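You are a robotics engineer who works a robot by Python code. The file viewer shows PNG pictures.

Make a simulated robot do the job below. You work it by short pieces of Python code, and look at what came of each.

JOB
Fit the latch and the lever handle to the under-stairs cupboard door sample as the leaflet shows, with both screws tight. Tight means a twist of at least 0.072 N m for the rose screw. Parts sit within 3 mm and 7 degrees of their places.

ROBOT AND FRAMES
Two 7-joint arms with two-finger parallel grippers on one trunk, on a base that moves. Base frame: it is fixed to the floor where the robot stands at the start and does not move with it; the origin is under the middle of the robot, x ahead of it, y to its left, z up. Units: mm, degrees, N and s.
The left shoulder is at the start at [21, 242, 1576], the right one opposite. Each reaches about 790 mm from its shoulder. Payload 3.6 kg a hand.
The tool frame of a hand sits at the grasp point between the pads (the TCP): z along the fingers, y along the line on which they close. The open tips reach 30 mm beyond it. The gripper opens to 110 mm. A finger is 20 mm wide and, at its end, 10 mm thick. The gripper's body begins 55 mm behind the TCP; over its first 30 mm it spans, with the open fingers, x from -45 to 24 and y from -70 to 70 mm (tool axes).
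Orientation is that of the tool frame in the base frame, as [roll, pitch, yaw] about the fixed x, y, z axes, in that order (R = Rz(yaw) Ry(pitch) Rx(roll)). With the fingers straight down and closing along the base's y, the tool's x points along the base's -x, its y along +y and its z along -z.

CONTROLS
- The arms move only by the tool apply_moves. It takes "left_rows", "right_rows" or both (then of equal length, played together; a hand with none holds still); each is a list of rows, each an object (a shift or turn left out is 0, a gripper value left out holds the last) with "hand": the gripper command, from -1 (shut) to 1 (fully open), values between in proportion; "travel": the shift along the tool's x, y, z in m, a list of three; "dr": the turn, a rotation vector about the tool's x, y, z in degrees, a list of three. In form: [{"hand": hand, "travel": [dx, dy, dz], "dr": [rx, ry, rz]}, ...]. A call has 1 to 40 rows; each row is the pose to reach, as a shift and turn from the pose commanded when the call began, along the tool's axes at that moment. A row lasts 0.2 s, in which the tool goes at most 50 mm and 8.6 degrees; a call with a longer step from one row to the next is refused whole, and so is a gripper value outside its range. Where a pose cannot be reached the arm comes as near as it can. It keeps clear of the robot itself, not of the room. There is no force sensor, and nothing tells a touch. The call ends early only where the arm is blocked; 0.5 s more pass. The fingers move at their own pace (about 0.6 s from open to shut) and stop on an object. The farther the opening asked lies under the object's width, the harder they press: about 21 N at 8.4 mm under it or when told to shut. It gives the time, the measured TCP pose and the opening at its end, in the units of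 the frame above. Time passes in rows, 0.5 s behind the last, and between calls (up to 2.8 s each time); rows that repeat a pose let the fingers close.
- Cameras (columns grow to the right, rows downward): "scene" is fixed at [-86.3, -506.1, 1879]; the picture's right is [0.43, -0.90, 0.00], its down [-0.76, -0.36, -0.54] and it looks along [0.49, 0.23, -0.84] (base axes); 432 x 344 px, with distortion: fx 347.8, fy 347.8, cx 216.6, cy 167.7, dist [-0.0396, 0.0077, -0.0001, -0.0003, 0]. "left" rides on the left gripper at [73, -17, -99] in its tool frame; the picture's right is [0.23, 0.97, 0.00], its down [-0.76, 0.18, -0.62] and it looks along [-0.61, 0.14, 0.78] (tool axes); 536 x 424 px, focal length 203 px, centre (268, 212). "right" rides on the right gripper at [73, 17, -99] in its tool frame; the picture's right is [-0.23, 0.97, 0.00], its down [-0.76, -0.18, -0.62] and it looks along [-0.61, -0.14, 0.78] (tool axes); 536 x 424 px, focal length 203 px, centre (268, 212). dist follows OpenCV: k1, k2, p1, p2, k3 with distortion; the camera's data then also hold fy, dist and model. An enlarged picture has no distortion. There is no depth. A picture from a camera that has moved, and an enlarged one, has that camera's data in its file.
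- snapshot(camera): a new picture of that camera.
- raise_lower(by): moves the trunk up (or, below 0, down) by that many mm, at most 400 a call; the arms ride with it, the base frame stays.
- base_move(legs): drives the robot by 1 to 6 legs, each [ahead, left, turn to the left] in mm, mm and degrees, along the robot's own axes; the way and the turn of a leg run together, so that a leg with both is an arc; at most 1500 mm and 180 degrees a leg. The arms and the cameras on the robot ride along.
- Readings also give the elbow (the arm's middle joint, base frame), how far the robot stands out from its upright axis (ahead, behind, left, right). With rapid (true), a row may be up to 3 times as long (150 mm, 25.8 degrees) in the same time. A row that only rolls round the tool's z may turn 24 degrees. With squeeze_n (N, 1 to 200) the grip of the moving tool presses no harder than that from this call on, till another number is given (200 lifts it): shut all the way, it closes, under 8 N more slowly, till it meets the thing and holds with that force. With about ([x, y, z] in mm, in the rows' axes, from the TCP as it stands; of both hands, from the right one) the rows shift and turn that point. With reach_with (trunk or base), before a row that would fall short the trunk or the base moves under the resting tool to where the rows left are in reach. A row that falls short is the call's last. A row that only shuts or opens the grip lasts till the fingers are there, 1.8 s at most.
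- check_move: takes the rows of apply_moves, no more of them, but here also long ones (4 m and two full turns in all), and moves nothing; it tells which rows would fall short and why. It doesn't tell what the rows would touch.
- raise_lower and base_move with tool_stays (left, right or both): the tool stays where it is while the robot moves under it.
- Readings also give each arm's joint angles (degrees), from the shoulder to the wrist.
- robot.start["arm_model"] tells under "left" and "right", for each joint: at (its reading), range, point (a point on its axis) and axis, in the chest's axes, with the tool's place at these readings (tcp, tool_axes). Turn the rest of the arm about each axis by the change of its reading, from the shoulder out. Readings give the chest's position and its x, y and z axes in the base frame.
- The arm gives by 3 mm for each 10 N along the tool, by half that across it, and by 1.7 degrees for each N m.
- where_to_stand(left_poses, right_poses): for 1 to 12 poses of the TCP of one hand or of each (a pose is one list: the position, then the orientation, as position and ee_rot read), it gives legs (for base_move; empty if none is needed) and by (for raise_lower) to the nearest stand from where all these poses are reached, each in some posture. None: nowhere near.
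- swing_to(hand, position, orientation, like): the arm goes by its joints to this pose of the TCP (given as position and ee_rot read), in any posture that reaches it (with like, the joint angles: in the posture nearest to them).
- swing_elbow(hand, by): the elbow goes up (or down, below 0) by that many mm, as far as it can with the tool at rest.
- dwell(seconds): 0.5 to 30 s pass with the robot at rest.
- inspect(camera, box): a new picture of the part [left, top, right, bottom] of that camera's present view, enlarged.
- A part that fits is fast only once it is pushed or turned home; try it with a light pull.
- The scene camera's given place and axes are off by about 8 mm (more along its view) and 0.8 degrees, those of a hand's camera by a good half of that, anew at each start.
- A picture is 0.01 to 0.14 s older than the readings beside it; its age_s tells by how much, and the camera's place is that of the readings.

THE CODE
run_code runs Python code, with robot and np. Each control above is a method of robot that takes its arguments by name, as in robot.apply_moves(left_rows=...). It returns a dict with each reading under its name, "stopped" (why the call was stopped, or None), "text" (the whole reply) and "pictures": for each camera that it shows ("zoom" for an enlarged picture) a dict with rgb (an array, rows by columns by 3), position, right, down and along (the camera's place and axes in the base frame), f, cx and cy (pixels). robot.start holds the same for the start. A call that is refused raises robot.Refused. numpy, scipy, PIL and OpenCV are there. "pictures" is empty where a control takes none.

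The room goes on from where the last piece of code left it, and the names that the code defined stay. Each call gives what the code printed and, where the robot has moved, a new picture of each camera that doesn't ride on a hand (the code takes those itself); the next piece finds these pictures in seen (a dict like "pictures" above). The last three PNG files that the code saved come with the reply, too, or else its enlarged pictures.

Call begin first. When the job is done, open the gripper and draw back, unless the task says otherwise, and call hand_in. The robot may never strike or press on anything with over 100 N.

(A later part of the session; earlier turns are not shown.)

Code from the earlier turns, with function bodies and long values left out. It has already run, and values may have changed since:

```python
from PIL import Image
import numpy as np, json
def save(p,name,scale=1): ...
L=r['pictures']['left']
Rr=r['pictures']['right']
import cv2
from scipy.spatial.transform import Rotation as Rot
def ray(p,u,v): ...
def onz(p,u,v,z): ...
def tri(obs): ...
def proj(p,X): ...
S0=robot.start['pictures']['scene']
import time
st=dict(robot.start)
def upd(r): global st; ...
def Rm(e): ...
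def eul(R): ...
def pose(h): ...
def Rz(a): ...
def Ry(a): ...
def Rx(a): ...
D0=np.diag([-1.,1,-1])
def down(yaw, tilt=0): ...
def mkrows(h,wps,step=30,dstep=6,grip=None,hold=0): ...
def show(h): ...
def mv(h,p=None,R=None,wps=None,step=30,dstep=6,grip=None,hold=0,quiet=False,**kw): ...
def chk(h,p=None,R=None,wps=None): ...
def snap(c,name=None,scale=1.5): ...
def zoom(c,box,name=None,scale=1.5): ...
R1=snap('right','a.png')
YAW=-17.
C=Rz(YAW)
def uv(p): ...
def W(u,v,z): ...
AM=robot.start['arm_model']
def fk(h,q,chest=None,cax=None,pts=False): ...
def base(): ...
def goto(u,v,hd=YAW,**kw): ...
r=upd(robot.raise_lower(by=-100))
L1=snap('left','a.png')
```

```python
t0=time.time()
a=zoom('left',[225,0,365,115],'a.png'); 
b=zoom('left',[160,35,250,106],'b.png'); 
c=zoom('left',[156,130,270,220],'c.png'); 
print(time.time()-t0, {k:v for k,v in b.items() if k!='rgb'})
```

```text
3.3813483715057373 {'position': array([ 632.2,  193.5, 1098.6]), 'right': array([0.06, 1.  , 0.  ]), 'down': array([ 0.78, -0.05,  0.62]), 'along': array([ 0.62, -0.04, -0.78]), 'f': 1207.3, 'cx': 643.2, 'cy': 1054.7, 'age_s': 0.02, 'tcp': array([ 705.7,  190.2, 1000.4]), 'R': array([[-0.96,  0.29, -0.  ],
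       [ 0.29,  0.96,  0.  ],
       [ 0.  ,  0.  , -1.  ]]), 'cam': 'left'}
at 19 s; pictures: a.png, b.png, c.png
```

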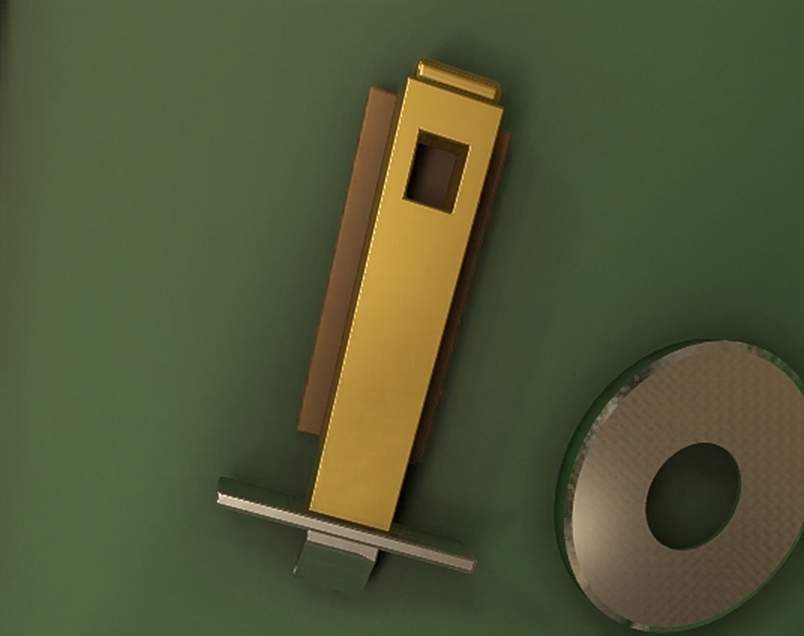

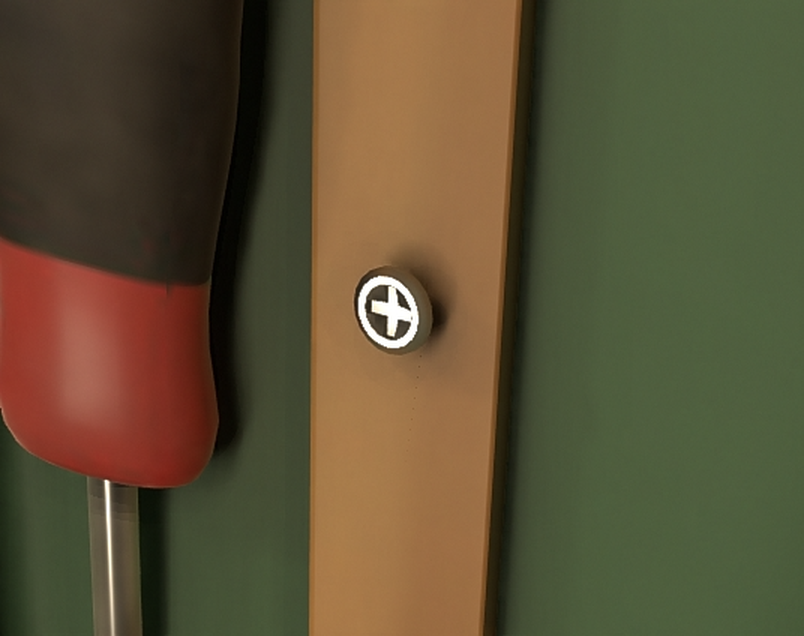

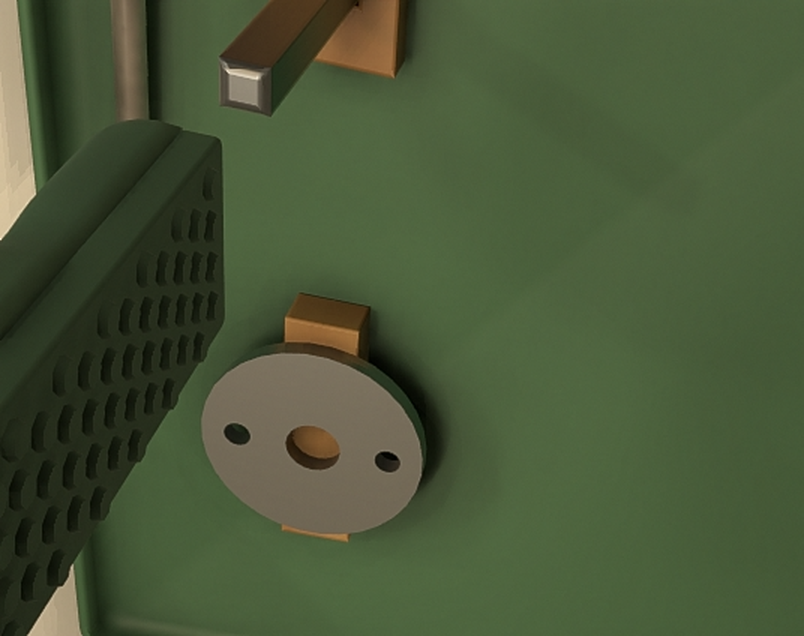

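```python
def onplane(p,u,v,X0,n):
    o,d=ray(p,u,v); n=np.array(n,float); return o+d*((np.array(X0)-o)@n)/(d@n)
print(uv(onz(S0,165,53,800)),uv(onz(S0,407,205,800)))
q=onplane(S0,100+495/4,3/4,W(930,0,0),C[:,0]); print('cupboard back bottom',uv(q))
print('front',uv(onz(S0,100+360/4,93/4,q[2])),uv(onz(S0,231,29,q[2])))
def ortho(p,X,size=100,res=0.15,ax=None,name=None,grid=0):
    # picture on a plane through X; default: top view, up=+u, right=-v
    ex,ey=(-C[:,1],-C[:,0]) if ax is None else ax
    sx,sy=(size,size) if np.isscalar(size) else size
    nx,ny=int(sx/res),int(sy/res)
    gx,gy=np.meshgrid((np.arange(nx)-(nx-1)/2)*res,(np.arange(ny)-(ny-1)/2)*res)
    P=np.array(X,float)+gx[...,None]*ex+gy[...,None]*ey-p['position']
    z=P@p['along']; mx=p['cx']+p['f']*(P@p['right'])/z-PC; my=p['cy']+p['f']*(P@p['down'])/z-PC
    im=cv2.remap(np.asarray(p['rgb']).astype(np.uint8),mx.astype(np.float32),my.astype(np.float32),cv2.INTER_CUBIC)
    if grid:
        im=im.copy(); ov=im.copy()
        for k in np.arange(-int(max(sx,sy)/2/grid),int(max(sx,sy)/2/grid)+1):
            c=(255,0,0) if k==0 else (0,255,255)
            x=int(round((nx-1)/2+k*grid/res)); y=int(round((ny-1)/2+k*grid/res))
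            cv2.line(ov,(x,0),(x,ny),c,1); cv2.line(ov,(0,y),(nx,y),c,1)
        im=cv2.addWeighted(im,0.7,ov,0.3,0)
    if name: Image.fromarray(im).save(name)
    return im
PC=0.5
def look(c,X,size=60,name=None,scale=1.5,ref=None):
    # enlarged picture round the point X
    p=campose(c)
    q=proj(p,X); d=(np.array(X)-p['position'])@p['along']
    w=min(536,max(536/6.,size*202.7/d*1.26)); h=w*424/536
    x0=np.clip(q[0]-w/2,0,536-w); y0=np.clip(q[1]-h/2,0,424-h)
    return zoom(c,[x0,y0,x0+w,y0+h],name,scale)
MOUNT={}
for c,p,(t,R) in (('left',L1,(L1['tcp'],L1['R'])),('right',R1,(R1['tcp'],R1['R']))):
    MOUNT[c]=(R.T@(p['position']-t),R.T@np.array([p['right'],p['down'],p['along']]).T); print(MOUNT[c])
for c,p,t,e in (('left',L,robot.start['left_position'],robot.start['left_ee_rot']),('right',Rr,robot.start['right_position'],robot.start['right_ee_rot'])):
    R=Rm(e); print(R.T@(p['position']-t),R.T@np.array([p['right'],p['down'],p['along']]).T)
def campose(c):
    t,R=pose(c); m,A=MOUNT[c]; A=R@A
    return dict(position=t+R@m,right=A[:,0],down=A[:,1],along=A[:,2],f=202.7,cx=268,cy=212)
ortho(L1,W(640,370,810),(400,400),0.5,name='a.png',grid=50);
```

```text
[896.19 575.99 800.  ] [ 915.21 -636.27  800.  ]
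cupboard back bottom [ 930.    243.06 1184.01]
front [ 757.96  238.63 1184.01] [ 825.31  118.73 1184.01]
(array([ 71.52, -17.79, -98.11]), array([[ 0.23, -0.76, -0.61],
       [ 0.97,  0.18,  0.14],
       [ 0.  , -0.62,  0.78]]))
(array([ 71.75,  16.53, -98.35]), array([[-0.23, -0.76, -0.61],
       [ 0.97, -0.18, -0.14],
       [ 0.  , -0.62,  0.78]]))
[ 72.  -16.5 -98.9] [[ 0.23 -0.76 -0.61]
 [ 0.97  0.18  0.14]
 [-0.   -0.62  0.78]]
[ 73.2   16.74 -97.74] [[-0.23 -0.76 -0.61]
 [ 0.97 -0.18 -0.14]
 [ 0.   -0.62  0.78]]
at 19 s; pictures: a.png
```

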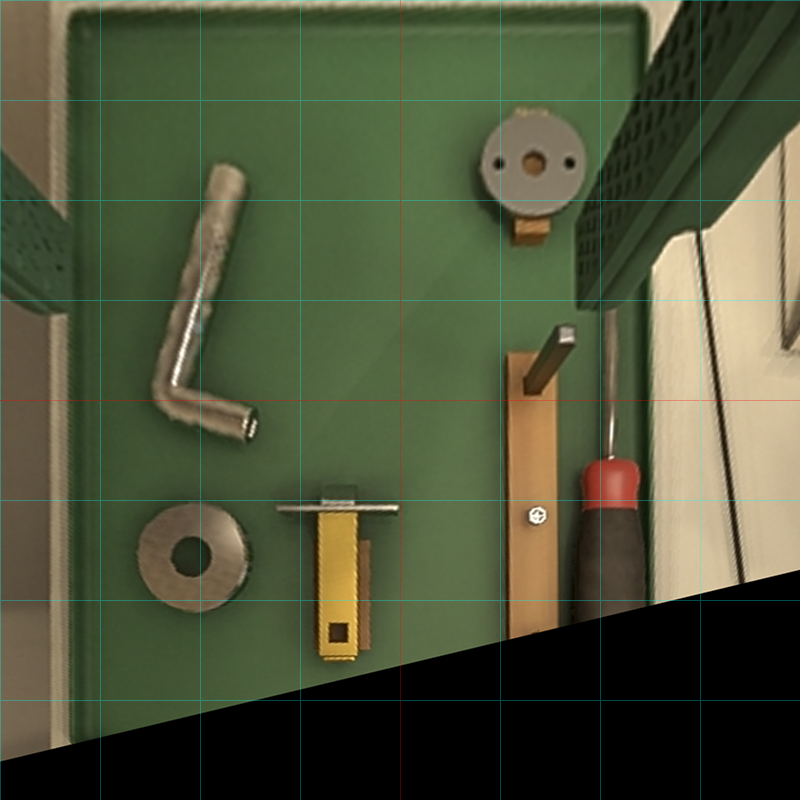

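```python
w=[(W(500,420,1020),down(YAW,20)),(W(520,420,1100),down(YAW-10,70))]
chk('left',wps=w)
mv('left',wps=w)
L2=snap('left','a.png')
```

```text
every row is in reach
left t=22 [623.8, 250.3, 1100.9] [-178.7, 69.9, 153.8] open 110.0 J [14.4, 93.8, -46.1, 128.5, -22.4, -34.4, 123.3] elb [313.2, 530.3, 1319.2]
at 22 s; pictures: scene, a.png
```

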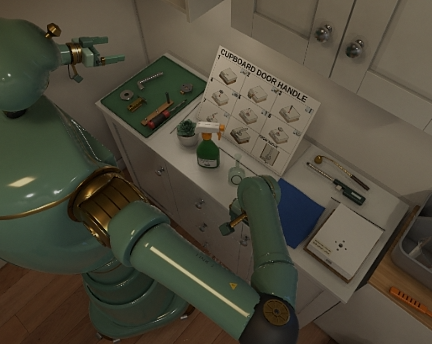

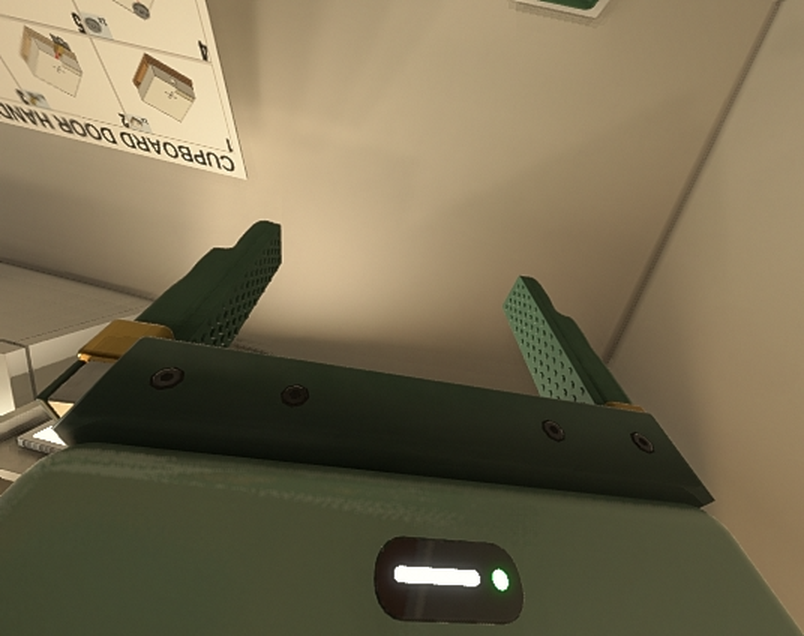

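```python
for q in [(0,263),(150,300),(255,350)]: print(uv(onplane(L2,q[0]/1.5,q[1]/1.5,W(910,0,0),C[:,0])))
print('leaflet top', tri([(L2,247/1.5,179/1.5),(S0,219.5,46)]), uv(tri([(L2,247/1.5,179/1.5),(S0,219.5,46)])[0]))
for zc in (1350,1400):
    print(zc,[uv(onz(L2,q[0]/1.5,q[1]/1.5,zc)) for q in [(0,340),(28,345),(75,337)]],uv(onz(S0,231,29,zc)),uv(onz(S0,190,23,zc)))
zoom('left',[0,150,200,308],'b.png')
zoom('left',[0,0,110,87],'a.png')
```

```text
[ 910.   -352.89 1310.1 ]
[ 910.    -53.24 1309.23]
[ 910.    155.19 1357.34]
leaflet top (array([ 848.44,  -78.19, 1070.27]), [11.22, 11.22]) [ 834.22  173.29 1070.27]
1350 [array([ 751.49, -130.57, 1350.  ]), array([ 755.94,  -94.26, 1350.  ]), array([ 801.1 ,  -76.77, 1350.  ])] [ 643.83  -31.25 1350.  ] [ 593.3    60.75 1350.  ]
1400 [array([ 812.61, -228.77, 1400.  ]), array([ 817.84, -186.06, 1400.  ]), array([ 870.96, -165.49, 1400.  ])] [ 589.16  -76.42 1400.  ] [ 543.41    6.88 1400.  ]
at 22 s; pictures: b.png, a.png
```

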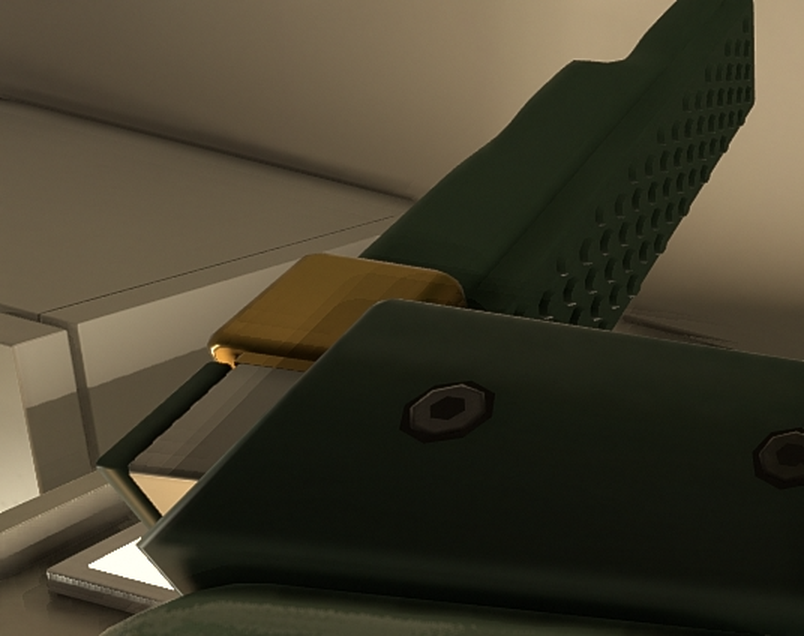

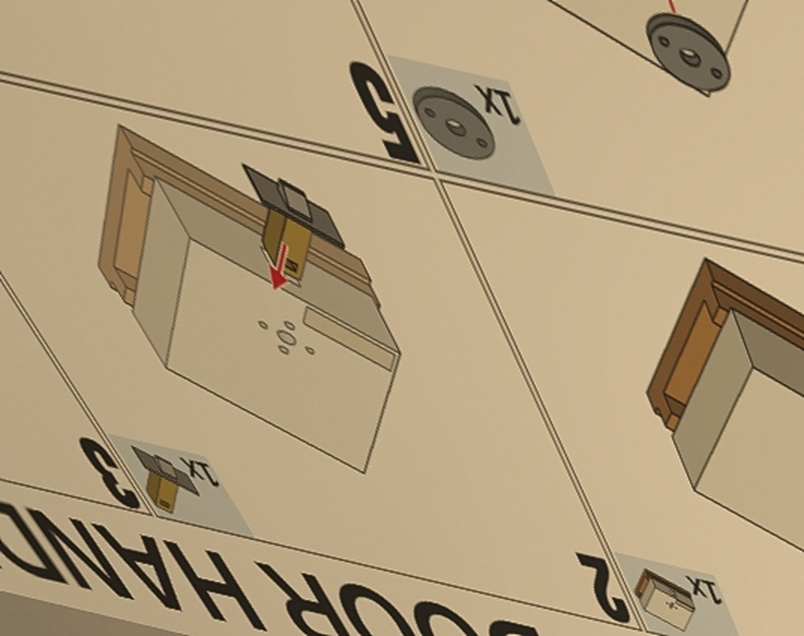

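```python
mv('left',wps=[(W(470,400,1040),down(YAW,30)),(W(420,330,1020),down(YAW,0))])
mv('right',W(400,-420,1020),down(YAW,-20))
R2=snap('right','a.png')
zoom('scene',[60,220,216,344],'b.png',2)
im=ortho(R2,W(200,-500,0),(1600,1200),2,name='c.png',grid=100);
```

```text
left t=25 [498.6, 191.8, 1017.9] [179.6, 0.2, 163.1] open 110.0 J [38.0, 62.1, -48.3, 128.9, 105.9, -119.1, 96.4] elb [388.2, 459.2, 1186.0]
right t=26 [258.9, -517.0, 1021.9] [-179.9, -19.9, 163.1] open 110.2 J [21.7, 74.7, -27.2, 104.0, 129.0, -131.6, 69.5] elb [34.0, -528.4, 1229.0]
at 26 s; pictures: scene, a.png, b.png, c.png
```

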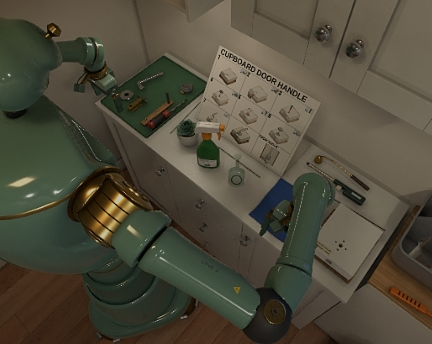

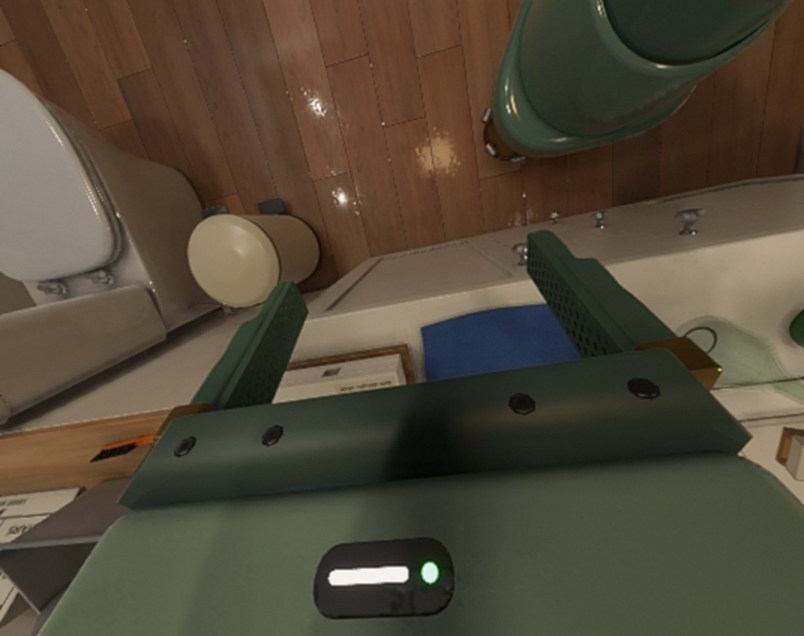

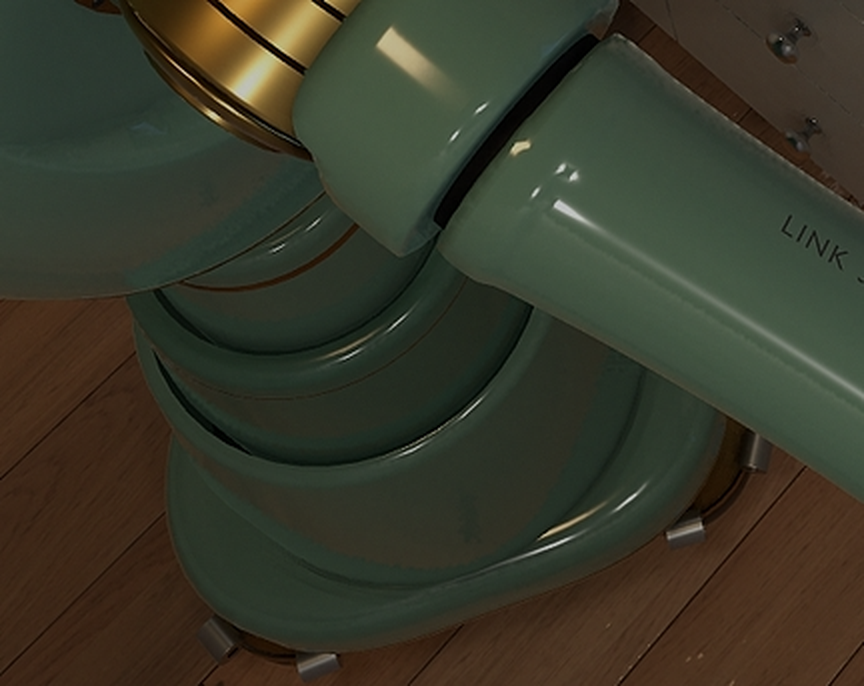

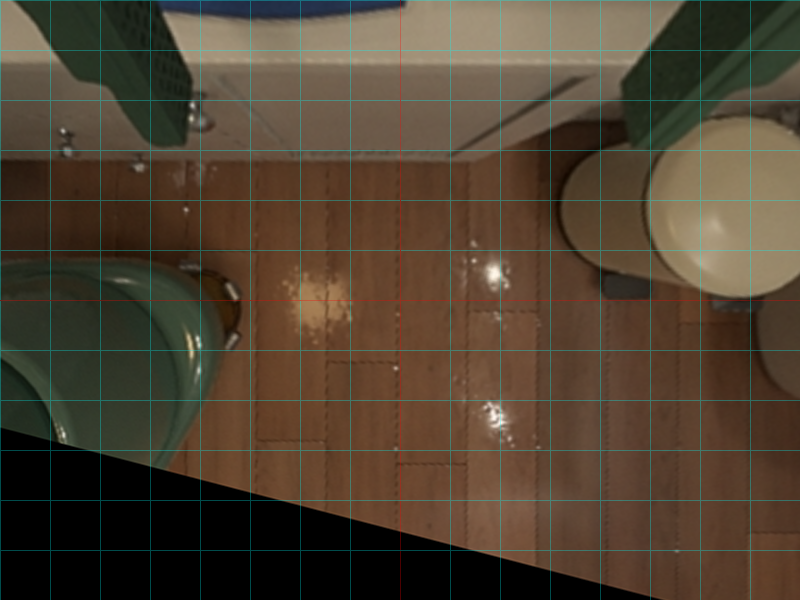

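```python
mv('right',W(390,-380,1030),down(YAW))
mv('left',W(390,330,1030),down(YAW))
r=goto(100,-520)
print(uv(st['left_position']),uv(st['right_position']))
```

```text
right t=27 [262.1, -478.1, 1029.4] [180.0, 0.0, 162.8] open 110.2 J [0.1, 100.0, -21.0, 125.3, 105.3, -75.8, 56.7] elb [8.4, -534.3, 1344.6]
left t=28 [470.5, 201.4, 1029.6] [180.0, -0.4, 163.2] open 110.0 J [38.9, 67.1, -48.3, 136.0, 110.0, -118.7, 100.4] elb [378.5, 477.1, 1199.2]
base [ 100.87 -523.17  -16.8 ] stands out [362.0, 316.0, 591.0, 623.0]
[ 405.19 -238.35 1031.6 ] [ 404.47 -949.12 1028.9 ]
at 32 s; pictures: scene
```

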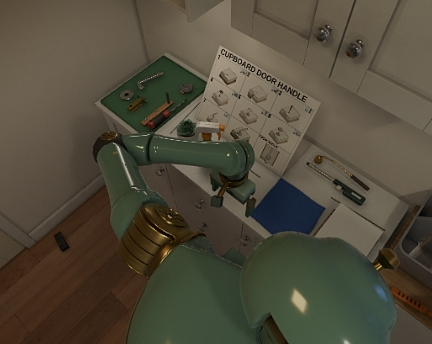

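```python
XD=W(556,-532,874)
def view(h,X,R,off,**kw):
    # put the point X at tool coordinates off
    return mv(h,np.array(X)-R@np.array(off,float),R,**kw)
mv('left',W(430,-450,1020),down(YAW))
view('left',XD,down(YAW),[10,0,90])
p=snap('left','a.png')
p=look('left',XD,100,'b.png')
ortho(p,XD,100,0.125,name='c.png',grid=10);
```

```text
left t=34 [281.9, -556.0, 1021.4] [179.9, -0.4, 163.3] open 110.0 J [59.1, 25.5, -72.6, 120.9, 113.7, -134.6, 136.9] elb [324.1, -276.7, 1141.7]
left t=36 [381.7, -673.2, 964.1] [-179.8, 0.3, 162.5] open 110.0 J [55.3, 1.7, -62.3, 75.3, 89.1, -124.7, 102.6] elb [294.1, -399.3, 1123.0]
at 36 s; pictures: scene, a.png, b.png, c.png
```

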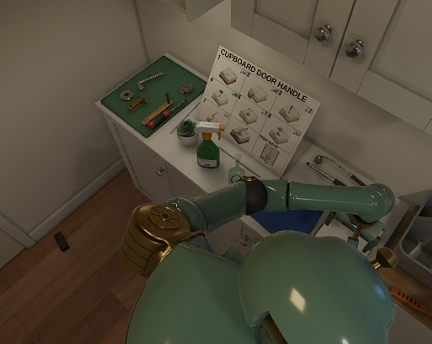

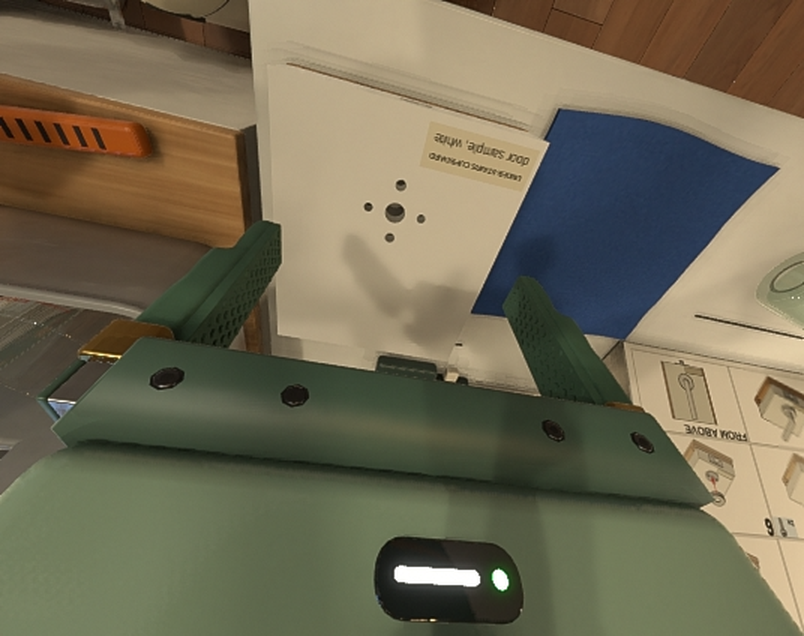

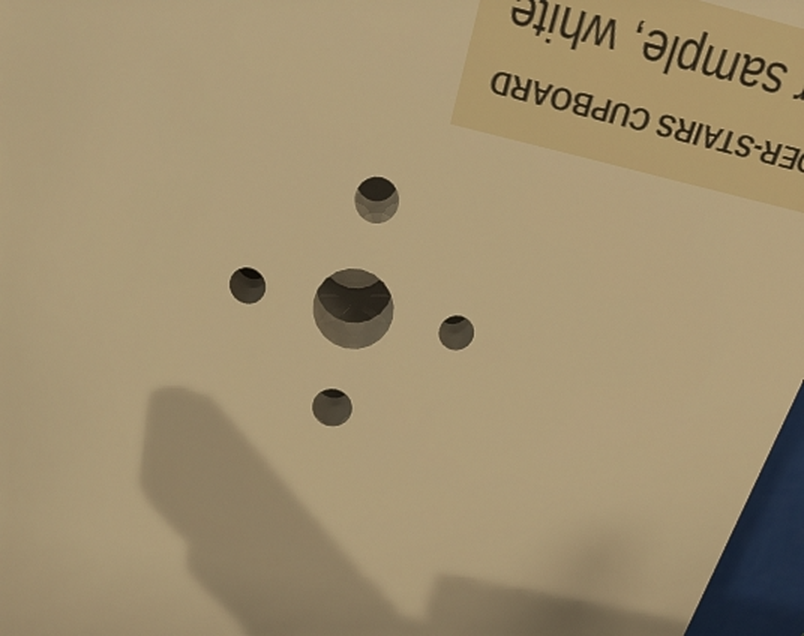

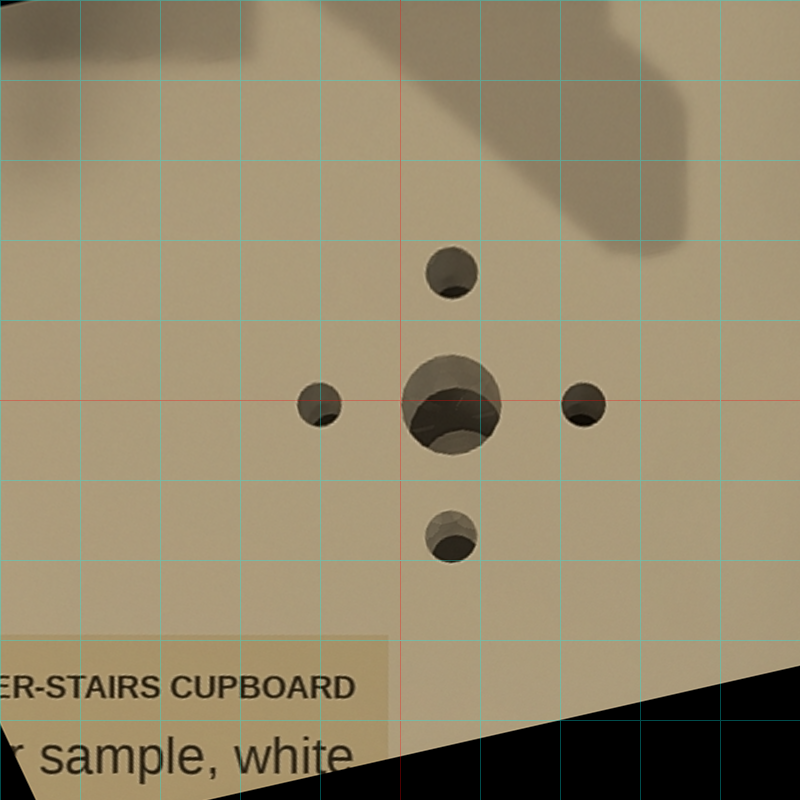

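```python
from scipy import ndimage as ndi
from scipy.optimize import least_squares
def o2w(X,shape,res,x,y,ax=None):
    ex,ey=(-C[:,1],-C[:,0]) if ax is None else ax
    return np.array(X,float)+(x-(shape[1]-1)/2)*res*ex+(y-(shape[0]-1)/2)*res*ey
def circ_refine(g,cx,cy,r,w,sign=1):
    # strongest radial edge (sign=1: dark inside), robust circle fit
    gs=ndi.gaussian_filter(g.astype(float),0.8)
    for it in range(2):
        th=np.linspace(0,2*np.pi,90,endpoint=False); rr=np.arange(r-w,r+w,0.25)
        v=ndi.map_coordinates(gs,[cy+np.outer(np.sin(th),rr),cx+np.outer(np.cos(th),rr)],order=1)
        d=np.gradient(v,axis=1); d=np.abs(d) if sign==0 else sign*d
        k=d.argmax(1); px=cx+np.cos(th)*rr[k]; py=cy+np.sin(th)*rr[k]
        s=least_squares(lambda a:np.hypot(px-a[0],py-a[1])-a[2],[cx,cy,r],loss='cauchy',f_scale=0.5)
        cx,cy,r=s.x; w=max(3,w/2)
    return cx,cy,r,np.median(np.abs(s.fun))
HOL=[(0,0,6.2),(16.5,0,3.25),(-16.5,0,3.25),(0,16.5,2.75),(0,-16.5,2.75)]
def doorholes(p,X,res=0.1):
    im=ortho(p,X,76,res); g=im.astype(float).mean(2)
    yy,xx=np.mgrid[-220:221,-220:221]*res
    T=np.ones(xx.shape,np.float32)
    for a,b,r in HOL: T[np.hypot(xx+b,yy+a)<r]=0
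    m=cv2.matchTemplate(np.log(g+10).astype(np.float32),T,cv2.TM_CCOEFF_NORMED); _,sc,_,loc=cv2.minMaxLoc(m)
    cx,cy=loc[0]+220,loc[1]+220; out=[]
    for a,b,r in HOL:
        x,y,rr,e=circ_refine(g,cx-b/res,cy-a/res,r/res,9)
        P=o2w(X,im.shape,res,x,y); out.append((proj(p,P),P,rr*res,e*res))
    return out,sc
CAL={'left':[],'right':[]}
def calshot(h):
    p=look(h,XD,64); o,sc=doorholes(p,XD)
    ok=sc>0.7 and max(x[3] for x in o)<0.08
    print(ok,'sc %.2f'%sc,uv(o[0][1]),'r',np.array([x[2] for x in o]),'e %.3f'%max(x[3] for x in o),'J',st[h+'_joint angles'])
    p['q']=list(st[h+'_joint angles']); p['chest']=(list(st['chest position']),np.array(st['chest axes']).T)
    if ok: CAL[h].append((p,[x[0] for x in o]))
    return p
XD=W(555.5,-538.4,874)
calshot('left')
V=[(down(YAW+40),[20,0,80]),(down(YAW+80),[20,10,90]),(down(YAW+120),[10,-10,80]),(down(YAW+60),[0,0,140]),(down(YAW-30),[30,0,70])]
for R,off in V:
    r=chk('left',XD-R@np.array(off,float),R)
```

```text
True sc 0.89 [ 555.42 -538.44  874.  ] r [6.24 3.26 3.26 2.77 2.76] e 0.025 J [55.3, 1.7, -62.3, 75.3, 89.1, -124.7, 102.6]
every row is in reach
every row is in reach
left hand would fall short: row 14, 15, 16 (row 14: joint 3, 7 at its end (1 is at the shoulder); short by 3.0 mm and 8.0 degrees; another posture of the arm reaches the last pose; with reach_with the robot looks for a place from which the rows are in reach)
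every row is in reach
every row is in reach
at 36 s; pictures: scene, 064_zoom.png
```

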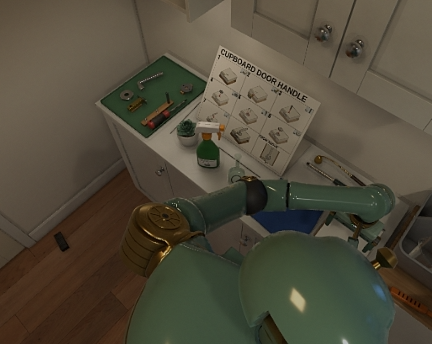

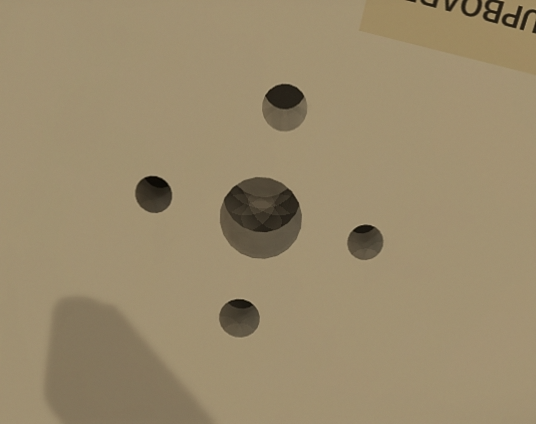

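```python
def blank(): Image.new('RGB',(8,8)).save('z.png')
def Rv(yaw,tx=0,ty=0):
    # fingers down, turned by yaw (counter frame), then leaned: tx>0 fingers point to +u, ty>0 fingers point to +v
    return C@Ry(-tx)@Rx(ty)@Rz(yaw)@D0
V=[(Rv(45),[20,0,80]),(Rv(0),[50,-20,70]),(Rv(-45),[0,10,85]),(Rv(-90),[20,0,80]),(Rv(-135),[10,0,100]),(Rv(-180),[20,0,80]),(Rv(-180,20,-10),[0,0,90]),(Rv(-90,25,-25),[20,0,90]),(Rv(-90,0,0),[0,0,140]),(Rv(0,30,-20),[30,0,80]),(Rv(0,25,15),[10,0,90]),(Rv(30,0,-30),[10,0,90]),(Rv(0,0,0),[-10,0,130]),(Rv(0),[0,0,65])]
for R,off in V:
    r=view('left',XD,R,off,quiet=True,hold=1)
    if r['stopped'] or 'out of reach' in r['text']: print(r['text']); break
    calshot('left')
blank()
```

```text
True sc 0.80 [ 557.71 -540.85  874.  ] r [6.29 3.28 3.28 2.79 2.79] e 0.022 J [54.8, 1.8, -61.6, 72.4, 86.6, -122.1, 143.9]
True sc 0.90 [ 556.91 -537.08  874.  ] r [6.31 3.28 2.98 2.79 2.8 ] e 0.060 J [58.1, -0.5, -61.1, 61.4, 84.0, -115.4, 88.8]
True sc 0.86 [ 555.25 -534.51  874.  ] r [6.27 3.27 3.27 2.79 2.78] e 0.023 J [55.9, 1.2, -66.0, 76.6, 90.1, -123.0, 61.1]
True sc 0.80 [ 558.82 -532.26  874.  ] r [6.28 3.27 3.28 2.79 2.78] e 0.025 J [57.0, -1.5, -66.3, 71.1, 88.3, -120.0, 12.2]
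False sc 0.47 [ 562.22 -531.58  874.  ] r [6.3  3.28 3.28 2.8  2.78] e 0.022 J [57.4, 1.4, -65.8, 78.0, 93.0, -125.5, -26.4]
False sc 0.36 [ 565.37 -535.86  874.  ] r [6.28 3.28 3.27 2.78 2.77] e 0.023 J [54.5, 3.3, -66.9, 80.3, 90.2, -123.2, -72.5]
False sc 0.69 [ 563.25 -535.43  874.  ] r [6.18 3.3  3.3  2.81 2.81] e 0.053 J [44.9, 14.8, -66.8, 103.6, 63.8, -107.6, -76.6]
True sc 0.89 [ 557.98 -529.56  874.  ] r [6.15 3.21 3.21 2.73 2.71] e 0.024 J [23.3, 12.9, -44.5, 109.9, 51.4, -94.4, -16.2]
True sc 0.88 [ 557.89 -532.9   874.  ] r [6.33 3.29 3.3  2.81 2.8 ] e 0.024 J [50.1, -5.0, -47.8, 80.4, 96.1, -151.9, 27.6]
True sc 0.75 [ 551.92 -536.23  874.  ] r [6.15 3.2  3.21 2.73 2.72] e 0.024 J [20.1, 7.2, -40.0, 107.6, 41.3, -95.2, 67.9]
True sc 0.87 [ 552.27 -539.92  874.  ] r [6.15 3.2  3.21 2.72 2.72] e 0.024 J [54.2, -3.8, -79.8, 84.1, 73.2, -136.4, 130.5]
True sc 0.87 [ 557.89 -536.4   874.  ] r [6.34 3.3  3.3  2.81 2.81] e 0.024 J [42.3, 18.0, -49.0, 87.6, 89.1, -95.4, 104.2]
True sc 0.90 [ 556.33 -538.65  874.  ] r [6.28 3.27 3.27 2.78 2.77] e 0.022 J [63.1, 4.6, -69.5, 82.2, 101.5, -126.3, 113.0]
True sc 0.90 [ 556.54 -537.76  874.  ] r [6.28 3.27 3.28 2.78 2.78] e 0.022 J [57.0, 2.6, -69.2, 73.5, 88.7, -116.3, 100.8]
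at 68 s; pictures: scene, z.png
```

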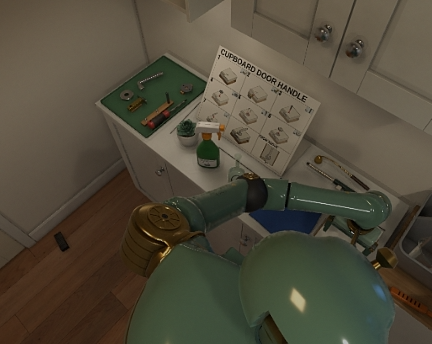

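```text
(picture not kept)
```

```python
def calshot(h):
    p=look(h,XD,64); o,sc=doorholes(p,XD)
    rr=np.array([x[2] for x in o])/np.array([6.25,3.25,3.25,2.75,2.75])
    ok=max(x[3] for x in o)<0.04 and rr.std()<0.012
    print(ok,'sc %.2f'%sc,uv(o[0][1]),'r',np.array([x[2] for x in o]),'e %.3f'%max(x[3] for x in o),'J',st[h+'_joint angles'])
    p['q']=list(st[h+'_joint angles']); p['chest']=(list(st['chest position']),np.array(st['chest axes']).T)
    if ok: CAL[h].append((p,[x[0] for x in o]))
    return p
del CAL['left'][2]
for R,off in [(Rv(-135),[10,0,100]),(Rv(-180),[20,0,80]),(Rv(-215,15,-10),[30,0,90]),(Rv(-100),[-10,-10,75]),(Rv(0),[30,20,90])]:
    r=view('left',XD,R,off,quiet=True,hold=1)
    if r['stopped'] or 'out of reach' in r['text']: print(r['text']); break
    calshot('left')
def camR(p): return np.array([p['right'],p['down'],p['along']]).T
def fitcal(h,mode):
    obs=CAL[h]
    def res(a):
        out=[]
        Xc=a[6:9]; Rd=Rz(a[9]); s=a[10]
        pts=np.array([Xc+Rd@np.array([x*s/16.5,y*s/16.5,0]) for x,y,_ in HOL])
        for p,px in obs:
            if mode=='cam': pos,A=p['position'],camR(p)
            else:
                t,R=(p['tcp'],p['R']) if mode=='tcp' else fk(h,p['q'],*p['chest'])
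                pos,A=t+R@MOUNT[h][0],R@MOUNT[h][1]
            pos=pos+A@a[:3]; A=A@Rot.from_rotvec(np.radians(a[3:6])).as_matrix()
            q=(pts-pos)@A; uvp=q[:,:2]/q[:,2:]*p['f']+[p['cx'],p['cy']]
            e=(uvp-np.array(px))*q[:,2:]/p['f']
            m=e.mean(0); out.append(np.concatenate([m,((e-m)*10).ravel()]))
        return np.concatenate(out)
    s=least_squares(res,np.r_[np.zeros(6),XD,YAW,16.5]); r=s.fun.reshape(len(obs),-1)
    cov=np.linalg.inv(s.jac.T@s.jac)*(s.fun**2).mean()
    print(mode,s.x,'rms',r[:,:2].std(),r[:,2:].std()/10,'sd',np.sqrt(np.diag(cov)),uv(s.x[6:9]))
    return s.x,r[:,:2]
for m in ('cam','tcp','fk'): a,r=fitcal('left',m); print(r.T)
blank()
```

```text
True sc 0.45 [ 562.72 -533.12  874.  ] r [6.28 3.27 3.27 2.79 2.78] e 0.024 J [59.1, 2.2, -68.3, 77.4, 94.1, -122.3, -27.6]
True sc 0.43 [ 564.99 -536.09  874.  ] r [6.28 3.28 3.27 2.78 2.78] e 0.024 J [55.4, 3.7, -68.2, 80.5, 91.1, -122.3, -71.8]
False sc 0.51 [ 562.83 -536.58  874.  ] r [5.61 3.29 3.28 2.8  2.79] e 0.128 J [48.1, 18.9, -70.5, 105.3, 70.5, -105.4, -109.9]
True sc 0.86 [ 561.  -530.8  874. ] r [6.27 3.27 3.28 2.79 2.78] e 0.024 J [50.0, -1.9, -54.3, 71.8, 81.4, -127.8, -1.4]
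True sc 0.86 [ 557.45 -537.55  874.  ] r [6.33 3.3  3.3  2.81 2.8 ] e 0.022 J [50.8, -10.8, -45.5, 63.1, 74.0, -130.2, 94.1]
cam [  -0.68    1.57    3.05   -0.18    0.23    0.06  379.12 -677.18  870.37
  -17.02   16.87] rms 0.6696312561292238 0.03265161005253861 sd [0.31 0.37 0.61 0.06 0.11 0.11 0.09 0.11 0.3  0.14 0.06] [ 560.54 -536.75  870.37]
[[ 0.47 -0.37  0.5   0.48 -0.54  1.3   0.28 -0.21 -0.82  0.62  0.04 -0.16
  -0.53 -0.78 -0.28]
 [ 0.73  0.54  0.86  0.35 -0.56 -0.29  0.76  0.32 -1.56 -0.26 -0.61 -0.27
   0.18  1.06 -1.25]]
tcp [   0.17    1.37   -0.04   -0.21    0.27    0.1   378.55 -677.76  870.62
  -16.98   17.05] rms 0.5698204089795572 0.039254594136817846 sd [0.33 0.39 0.64 0.06 0.12 0.11 0.1  0.11 0.31 0.15 0.06] [ 560.16 -537.47  870.62]
[[ 0.09  0.64  0.24 -0.16 -1.14 -0.51 -1.23  0.24  0.29  0.61  0.24  0.19
   0.63 -0.28  0.17]
 [ 0.44 -0.06  0.05  0.43 -0.11 -0.97  0.04 -0.99  0.64 -0.42  0.1   1.
  -0.51  0.82 -0.46]]
fk [   0.4     0.47    0.93   -0.2     0.2     0.13  378.78 -677.81  870.23
  -17.06   17.01] rms 0.3045122392315031 0.014228891824952608 sd [0.14 0.16 0.27 0.03 0.05 0.05 0.04 0.05 0.13 0.06 0.03] [ 560.4  -537.45  870.23]
[[-0.04 -0.03  0.26 -0.24 -0.39 -0.05  0.14  0.24  0.02  0.08 -0.08  0.2
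   0.03  0.04 -0.18]
 [ 0.19 -0.15 -0.6  -0.29  0.36  0.64  0.49 -0.06  0.44 -0.54  0.28 -0.01
   0.21 -0.44 -0.51]]
at 85 s; pictures: scene, z.png
```

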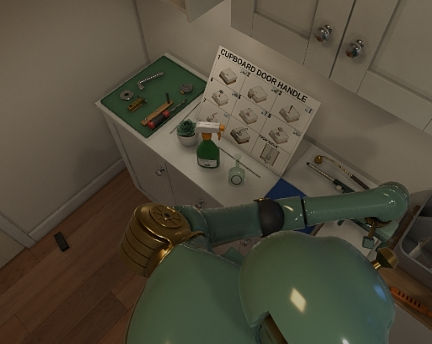

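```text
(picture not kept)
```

```python
for p,_ in CAL['left']:
    t,R=fk('left',p['q'],*p['chest'])
    print(p['chest'][0],Rot.from_matrix(p['chest'][1]).as_euler('xyz',degrees=True),'tcp-fk',p['tcp']-t,np.degrees(Rot.from_matrix(p['R']@R.T).as_rotvec()),'cam in tool',R.T@(p['position']-t))
print(st['robot x, y, heading'], st['text'])
```

```text
[-32.8, -536.0, 1305.6] [  0.02   3.58 -16.74] tcp-fk [-1.07  0.3   0.6 ] [-0.16  0.06 -0.12] cam in tool [ 73.1  -16.48 -96.48]
[-32.8, -536.0, 1305.6] [  0.02   3.59 -16.74] tcp-fk [-0.36 -0.87  0.23] [ 0.04 -0.1  -0.07] cam in tool [ 73.73 -16.55 -98.28]
[-32.8, -535.8, 1305.6] [  0.01   3.58 -16.74] tcp-fk [-0.53  0.3  -1.48] [0.14 0.03 0.  ] cam in tool [ 74.54 -17.03 -96.92]
[-32.8, -535.9, 1305.6] [  0.01   3.58 -16.74] tcp-fk [-0.04  0.73 -0.71] [0.13 0.12 0.07] cam in tool [ 74.39 -17.74 -97.69]
[-33.0, -535.8, 1305.9] [  0.01   3.57 -16.74] tcp-fk [0.45 0.49 1.09] [-0.01  0.07  0.02] cam in tool [ 73.32 -16.56 -97.38]
[-33.0, -535.9, 1305.8] [  0.01   3.57 -16.73] tcp-fk [ 0.54 -1.1  -0.13] [-0.02  0.16  0.07] cam in tool [ 74.09 -17.99 -98.71]
[-33.1, -535.8, 1305.5] [  0.01   3.57 -16.74] tcp-fk [ 0.29  1.15 -0.5 ] [-0.06 -0.    0.02] cam in tool [ 73.54 -16.7  -97.99]
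[-32.7, -535.5, 1305.3] [ -0.01   3.59 -16.73] tcp-fk [ 1.25  0.23 -0.54] [ 0.03  0.02 -0.04] cam in tool [ 73.69 -16.36 -96.62]
[-32.8, -535.9, 1305.3] [  0.01   3.59 -16.73] tcp-fk [-0.78 -0.67 -0.66] [-0.11 -0.02  0.22] cam in tool [ 71.47 -15.36 -98.75]
[-32.7, -535.7, 1305.3] [  0.     3.59 -16.73] tcp-fk [-0.63 -0.63  0.31] [ 0.09  0.15 -0.03] cam in tool [ 72.5  -16.84 -96.19]
[-32.9, -535.9, 1305.3] [  0.01   3.59 -16.74] tcp-fk [-0.18 -0.22 -0.67] [-0.    0.12 -0.02] cam in tool [ 72.26 -16.31 -98.1 ]
[-33.0, -535.9, 1306.1] [  0.02   3.57 -16.74] tcp-fk [ 0.51  0.75 -0.55] [ 0.07 -0.1  -0.07] cam in tool [ 73.37 -17.67 -97.7 ]
[-33.0, -535.9, 1306.1] [  0.01   3.57 -16.74] tcp-fk [-0.52  0.66 -0.69] [-0.03  0.12  0.06] cam in tool [ 73.82 -17.81 -97.58]
[-32.9, -535.9, 1305.7] [  0.01   3.58 -16.74] tcp-fk [ 0.36  0.76 -2.2 ] [0.09 0.06 0.05] cam in tool [ 75.24 -16.77 -97.32]
[-32.9, -536.0, 1305.7] [  0.02   3.58 -16.74] tcp-fk [-0.53 -0.35 -0.26] [-0.02  0.08 -0.12] cam in tool [ 72.81 -16.13 -98.49]
[-56.5, -529.5, -16.8] time_s: 84.8
left_position: [396.2, -705.7, 967.3]
left_ee_rot: [-179.6, -0.1, 163.1]
left_opening: 110.0
left_joint angles: [50.8, -10.8, -45.5, 63.1, 74.0, -130.2, 94.1]
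left_elbow: [258.4, -451.6, 1112.8]
right_position: [109.4, -1023.8, 1028.4]
right_ee_rot: [179.9, -0.1, 162.7]
right_opening: 110.2
right_joint angles: [0.2, 99.9, -21.1, 125.1, 105.4, -75.9, 56.6]
right_elbow: [-146.1, -1075.6, 1345.1]
left joints allow a turn about the tool's z of: [260.0, -80.0]
trunk travel left (down, up): [-419.0, 344.0]
robot x, y, heading: [-56.5, -529.5, -16.8]
stands out: [536.0, 316.0, 304.0, 622.0]
chest position: [-32.9, -536.0, 1305.7]
chest axes: [[0.9558, -0.2874, -0.0624], [0.288, 0.9576, 0.0003], [0.0597, -0.0183, 0.998]]
at 85 s; pictures: none, as the robot has not moved
```

```python
def pose(h): return fk(h,st[h+'_joint angles'])
aL,_=fitcal('left','fk')
CM={}
def setmount(h,a): CM[h]=(MOUNT[h][0]+MOUNT[h][1]@a[:3],MOUNT[h][1]@Rot.from_rotvec(np.radians(a[3:6])).as_matrix())
# make the nominal mounts orthonormal first
for h in MOUNT:
    U,_,Vt=np.linalg.svd(MOUNT[h][1]); MOUNT[h]=(MOUNT[h][0],U@Vt)
aL,_=fitcal('left','fk'); setmount('left',aL); CM['right']=MOUNT['right']; print(CM['left'])
def campose(c):
    t,R=pose(c); m,A=CM[c]; A=R@A
    return dict(position=t+R@m,right=A[:,0],down=A[:,1],along=A[:,2],f=202.7,cx=268,cy=212)
def fixp(p,c):
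    if c!='scene':
        p['raw']=(p['position'],camR(p)); p['tcpraw']=np.array(st[c+'_position'])
        cp=campose(c)
        for k in ('position','right','down','along'): p[k]=cp[k]
        p['tcp'],p['R']=pose(c); p['cam']=c
        p['q']=list(st[c+'_joint angles']); p['chest']=(list(st['chest position']),np.array(st['chest axes']).T)
    return p
def snap(c,name=None,scale=1.5):
    p=fixp(robot.snapshot(camera=c)['pictures'][c],c)
    if name: save(p,name,scale)
    return p
def zoom(c,box,name=None,scale=1.5):
    p=fixp(robot.inspect(camera=c,box=[int(round(b)) for b in box])['pictures']['zoom'],c)
    if name: save(p,name,scale)
    return p
XD=aL[6:9].copy()
mv('left',wps=[(W(480,-450,1010),Rv(0)),(W(420,-230,1030),Rv(-20))])
mv('right',wps=[(W(430,-750,1030),Rv(0)),(W(520,-560,1000),Rv(0))])
view('right',XD,Rv(0),[10,0,90],hold=1)
calshot('right'); snap('right','a.png');
```

```text
fk [   0.4     0.47    0.93   -0.2     0.2     0.13  378.78 -677.81  870.23
  -17.06   17.01] rms 0.3045122392315031 0.014228891824952608 sd [0.14 0.16 0.27 0.03 0.05 0.05 0.04 0.05 0.13 0.06 0.03] [ 560.4  -537.45  870.23]
fk [   0.41    0.47    0.94   -0.2     0.19    0.13  378.78 -677.81  870.22
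  -17.06   17.01] rms 0.3045695223835503 0.014187771507305828 sd [0.14 0.16 0.27 0.03 0.05 0.05 0.04 0.05 0.13 0.06 0.03] [ 560.4  -537.45  870.22]
(array([ 70.69, -17.18, -97.66]), array([[ 0.23, -0.76, -0.61],
       [ 0.97,  0.18,  0.15],
       [-0.  , -0.63,  0.78]]))
left t=88 [336.7, -342.4, 1031.4] [-179.8, -0.2, 142.5] open 110.0 J [30.0, 61.7, -35.6, 132.7, 113.4, -128.5, 80.3] elb [220.5, -80.6, 1170.7]
right t=92 [331.4, -688.5, 1000.2] [179.9, -0.1, 162.7] open 110.2 J [54.5, 14.1, -62.4, 97.7, 105.1, -137.5, 120.8] elb [139.4, -895.3, 1118.9]
right t=93 [388.4, -681.3, 960.5] [-180.0, 0.1, 163.3] open 110.2 J [52.7, 4.6, -57.9, 77.4, 88.3, -127.5, 100.9] elb [152.7, -843.5, 1109.9]
True sc 0.80 [ 563.54 -535.38  870.22] r [6.42 3.34 3.33 2.84 2.83] e 0.024 J [52.7, 4.6, -57.9, 77.4, 88.3, -127.5, 100.9]
at 93 s; pictures: scene, a.png
```

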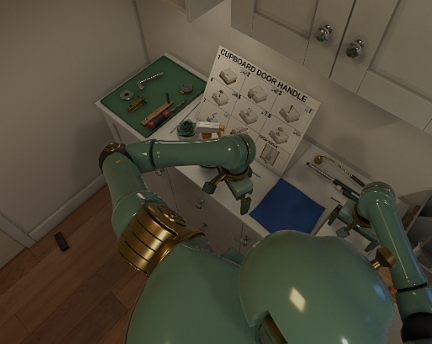

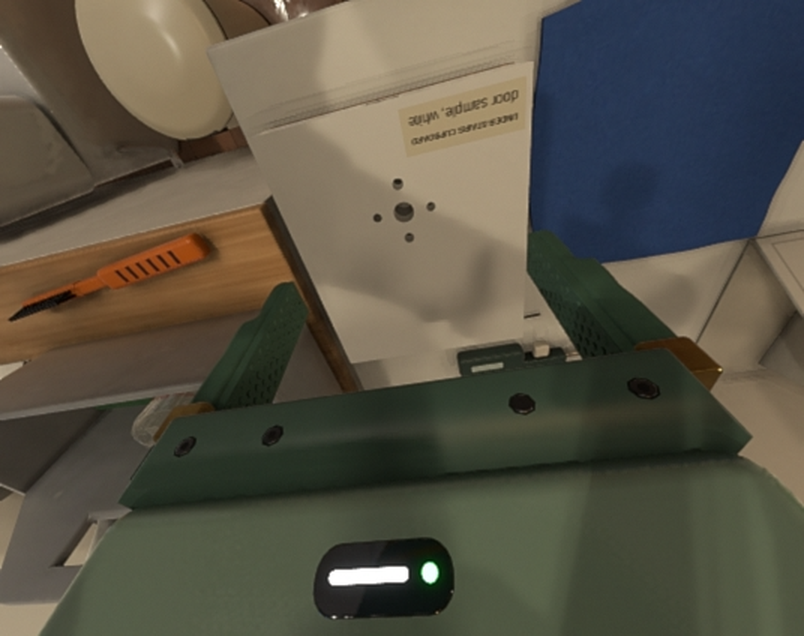

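```python
V=[(Rv(-45),[20,0,80]),(Rv(0),[50,20,70]),(Rv(45),[0,-10,85]),(Rv(90),[20,0,80]),(Rv(135),[10,0,100]),(Rv(180),[20,0,80]),(Rv(180,20,10),[0,0,90]),(Rv(90,25,25),[20,0,90]),(Rv(90,0,0),[0,0,140]),(Rv(0,30,20),[30,0,80]),(Rv(0,25,-15),[10,0,90]),(Rv(-30,0,30),[10,0,90]),(Rv(0,45,30),[10,0,90]),(Rv(0,0,0),[-10,0,130]),(Rv(0),[0,0,65])]
for R,off in V:
    r=view('right',XD,R,off,quiet=True,hold=1)
    if r['stopped'] or 'out of reach' in r['text']: print(r['text']); break
    calshot('right')
aR,r=fitcal('right','fk'); print(r.T)
blank()
```

```text
True sc 0.78 [ 564.05 -537.42  870.22] r [6.42 3.34 3.34 2.83 2.83] e 0.023 J [51.1, 4.9, -55.6, 76.0, 86.0, -126.9, 142.6]
False sc 0.85 [ 564.05 -534.78  870.22] r [6.42 3.34 2.99 2.84 2.83] e 0.052 J [54.9, 3.3, -56.1, 64.9, 81.9, -118.1, 87.1]
True sc 0.80 [ 560.78 -533.4   870.22] r [6.41 3.34 3.34 2.85 2.83] e 0.021 J [52.4, 6.0, -61.4, 81.3, 89.8, -126.2, 59.7]
False sc 0.71 [ 556.7  -533.07  870.22] r [6.44 3.35 3.21 2.85 2.84] e 0.059 J [54.0, 3.2, -62.5, 75.9, 87.8, -123.0, 11.5]
True sc 0.85 [ 557.11 -537.11  870.22] r [6.4  3.32 3.32 2.83 2.82] e 0.019 J [54.6, 6.3, -62.1, 81.5, 92.8, -127.5, -28.4]
True sc 0.80 [ 556.39 -539.73  870.22] r [6.45 3.35 3.36 2.85 2.84] e 0.025 J [51.2, 7.9, -62.5, 84.6, 90.5, -126.8, -73.1]
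True sc 0.79 [ 556.8  -540.94  870.22] r [6.39 3.32 3.31 2.83 2.82] e 0.024 J [40.5, 18.8, -61.0, 106.0, 62.7, -107.2, -82.3]
True sc 0.88 [ 557.03 -534.28  870.22] r [6.47 3.35 3.36 2.85 2.85] e 0.024 J [18.7, 14.6, -37.9, 112.2, 52.5, -94.7, -21.8]
True sc 0.83 [ 556.73 -534.64  870.22] r [6.43 3.34 3.34 2.84 2.83] e 0.026 J [50.2, 0.8, -47.4, 83.7, 99.3, -151.2, 26.4]
False sc 0.83 [ 563.56 -534.76  870.22] r [6.55 2.96 3.41 2.89 2.88] e 0.158 J [16.9, 7.8, -32.9, 108.3, 42.9, -95.0, 60.6]
True sc 0.77 [ 563.47 -536.26  870.22] r [6.5  3.37 3.37 2.87 2.84] e 0.026 J [28.2, -10.0, -49.9, 89.3, 35.2, -137.8, 99.7]
True sc 0.84 [ 562.47 -536.97  870.22] r [6.44 3.35 3.35 2.85 2.83] e 0.021 J [27.1, -6.1, -7.5, 87.1, 75.5, -131.1, 96.2]
False sc 0.70 [ 568.81 -533.16  870.22] r [6.7  3.42 3.47 2.93 2.91] e 0.249 J [-0.7, 11.4, -25.7, 115.0, 35.5, -63.7, 32.1]
True sc 0.82 [ 563.98 -537.26  870.22] r [6.44 3.34 3.34 2.84 2.83] e 0.027 J [60.4, 9.0, -66.5, 85.8, 101.3, -128.4, 112.2]
True sc 0.73 [ 563.24 -536.72  870.22] r [6.43 3.35 3.34 2.85 2.84] e 0.021 J [54.1, 7.2, -65.6, 77.1, 87.6, -117.8, 98.9]
fk [  -2.81   -2.38   -0.61    0.06    0.15   -0.43  378.23 -678.01  869.62
  -17.     16.99] rms 0.7060225750420077 0.032278970077467044 sd [0.38 0.43 0.73 0.07 0.14 0.14 0.12 0.11 0.35 0.18 0.07] [ 559.93 -537.8   869.62]
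[[-0.35 -0.86 -0.63  0.77  0.18 -0.65 -0.34 -0.98  0.33  0.32  1.31  0.88]
 [-0.38  0.69 -0.44  0.57 -0.46 -0.01 -0.6   0.35  0.04  1.65 -1.12 -0.28]]
at 128 s; pictures: scene, z.png
```

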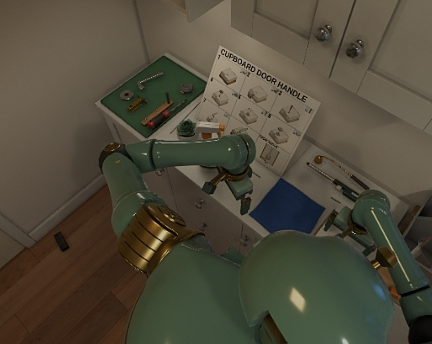

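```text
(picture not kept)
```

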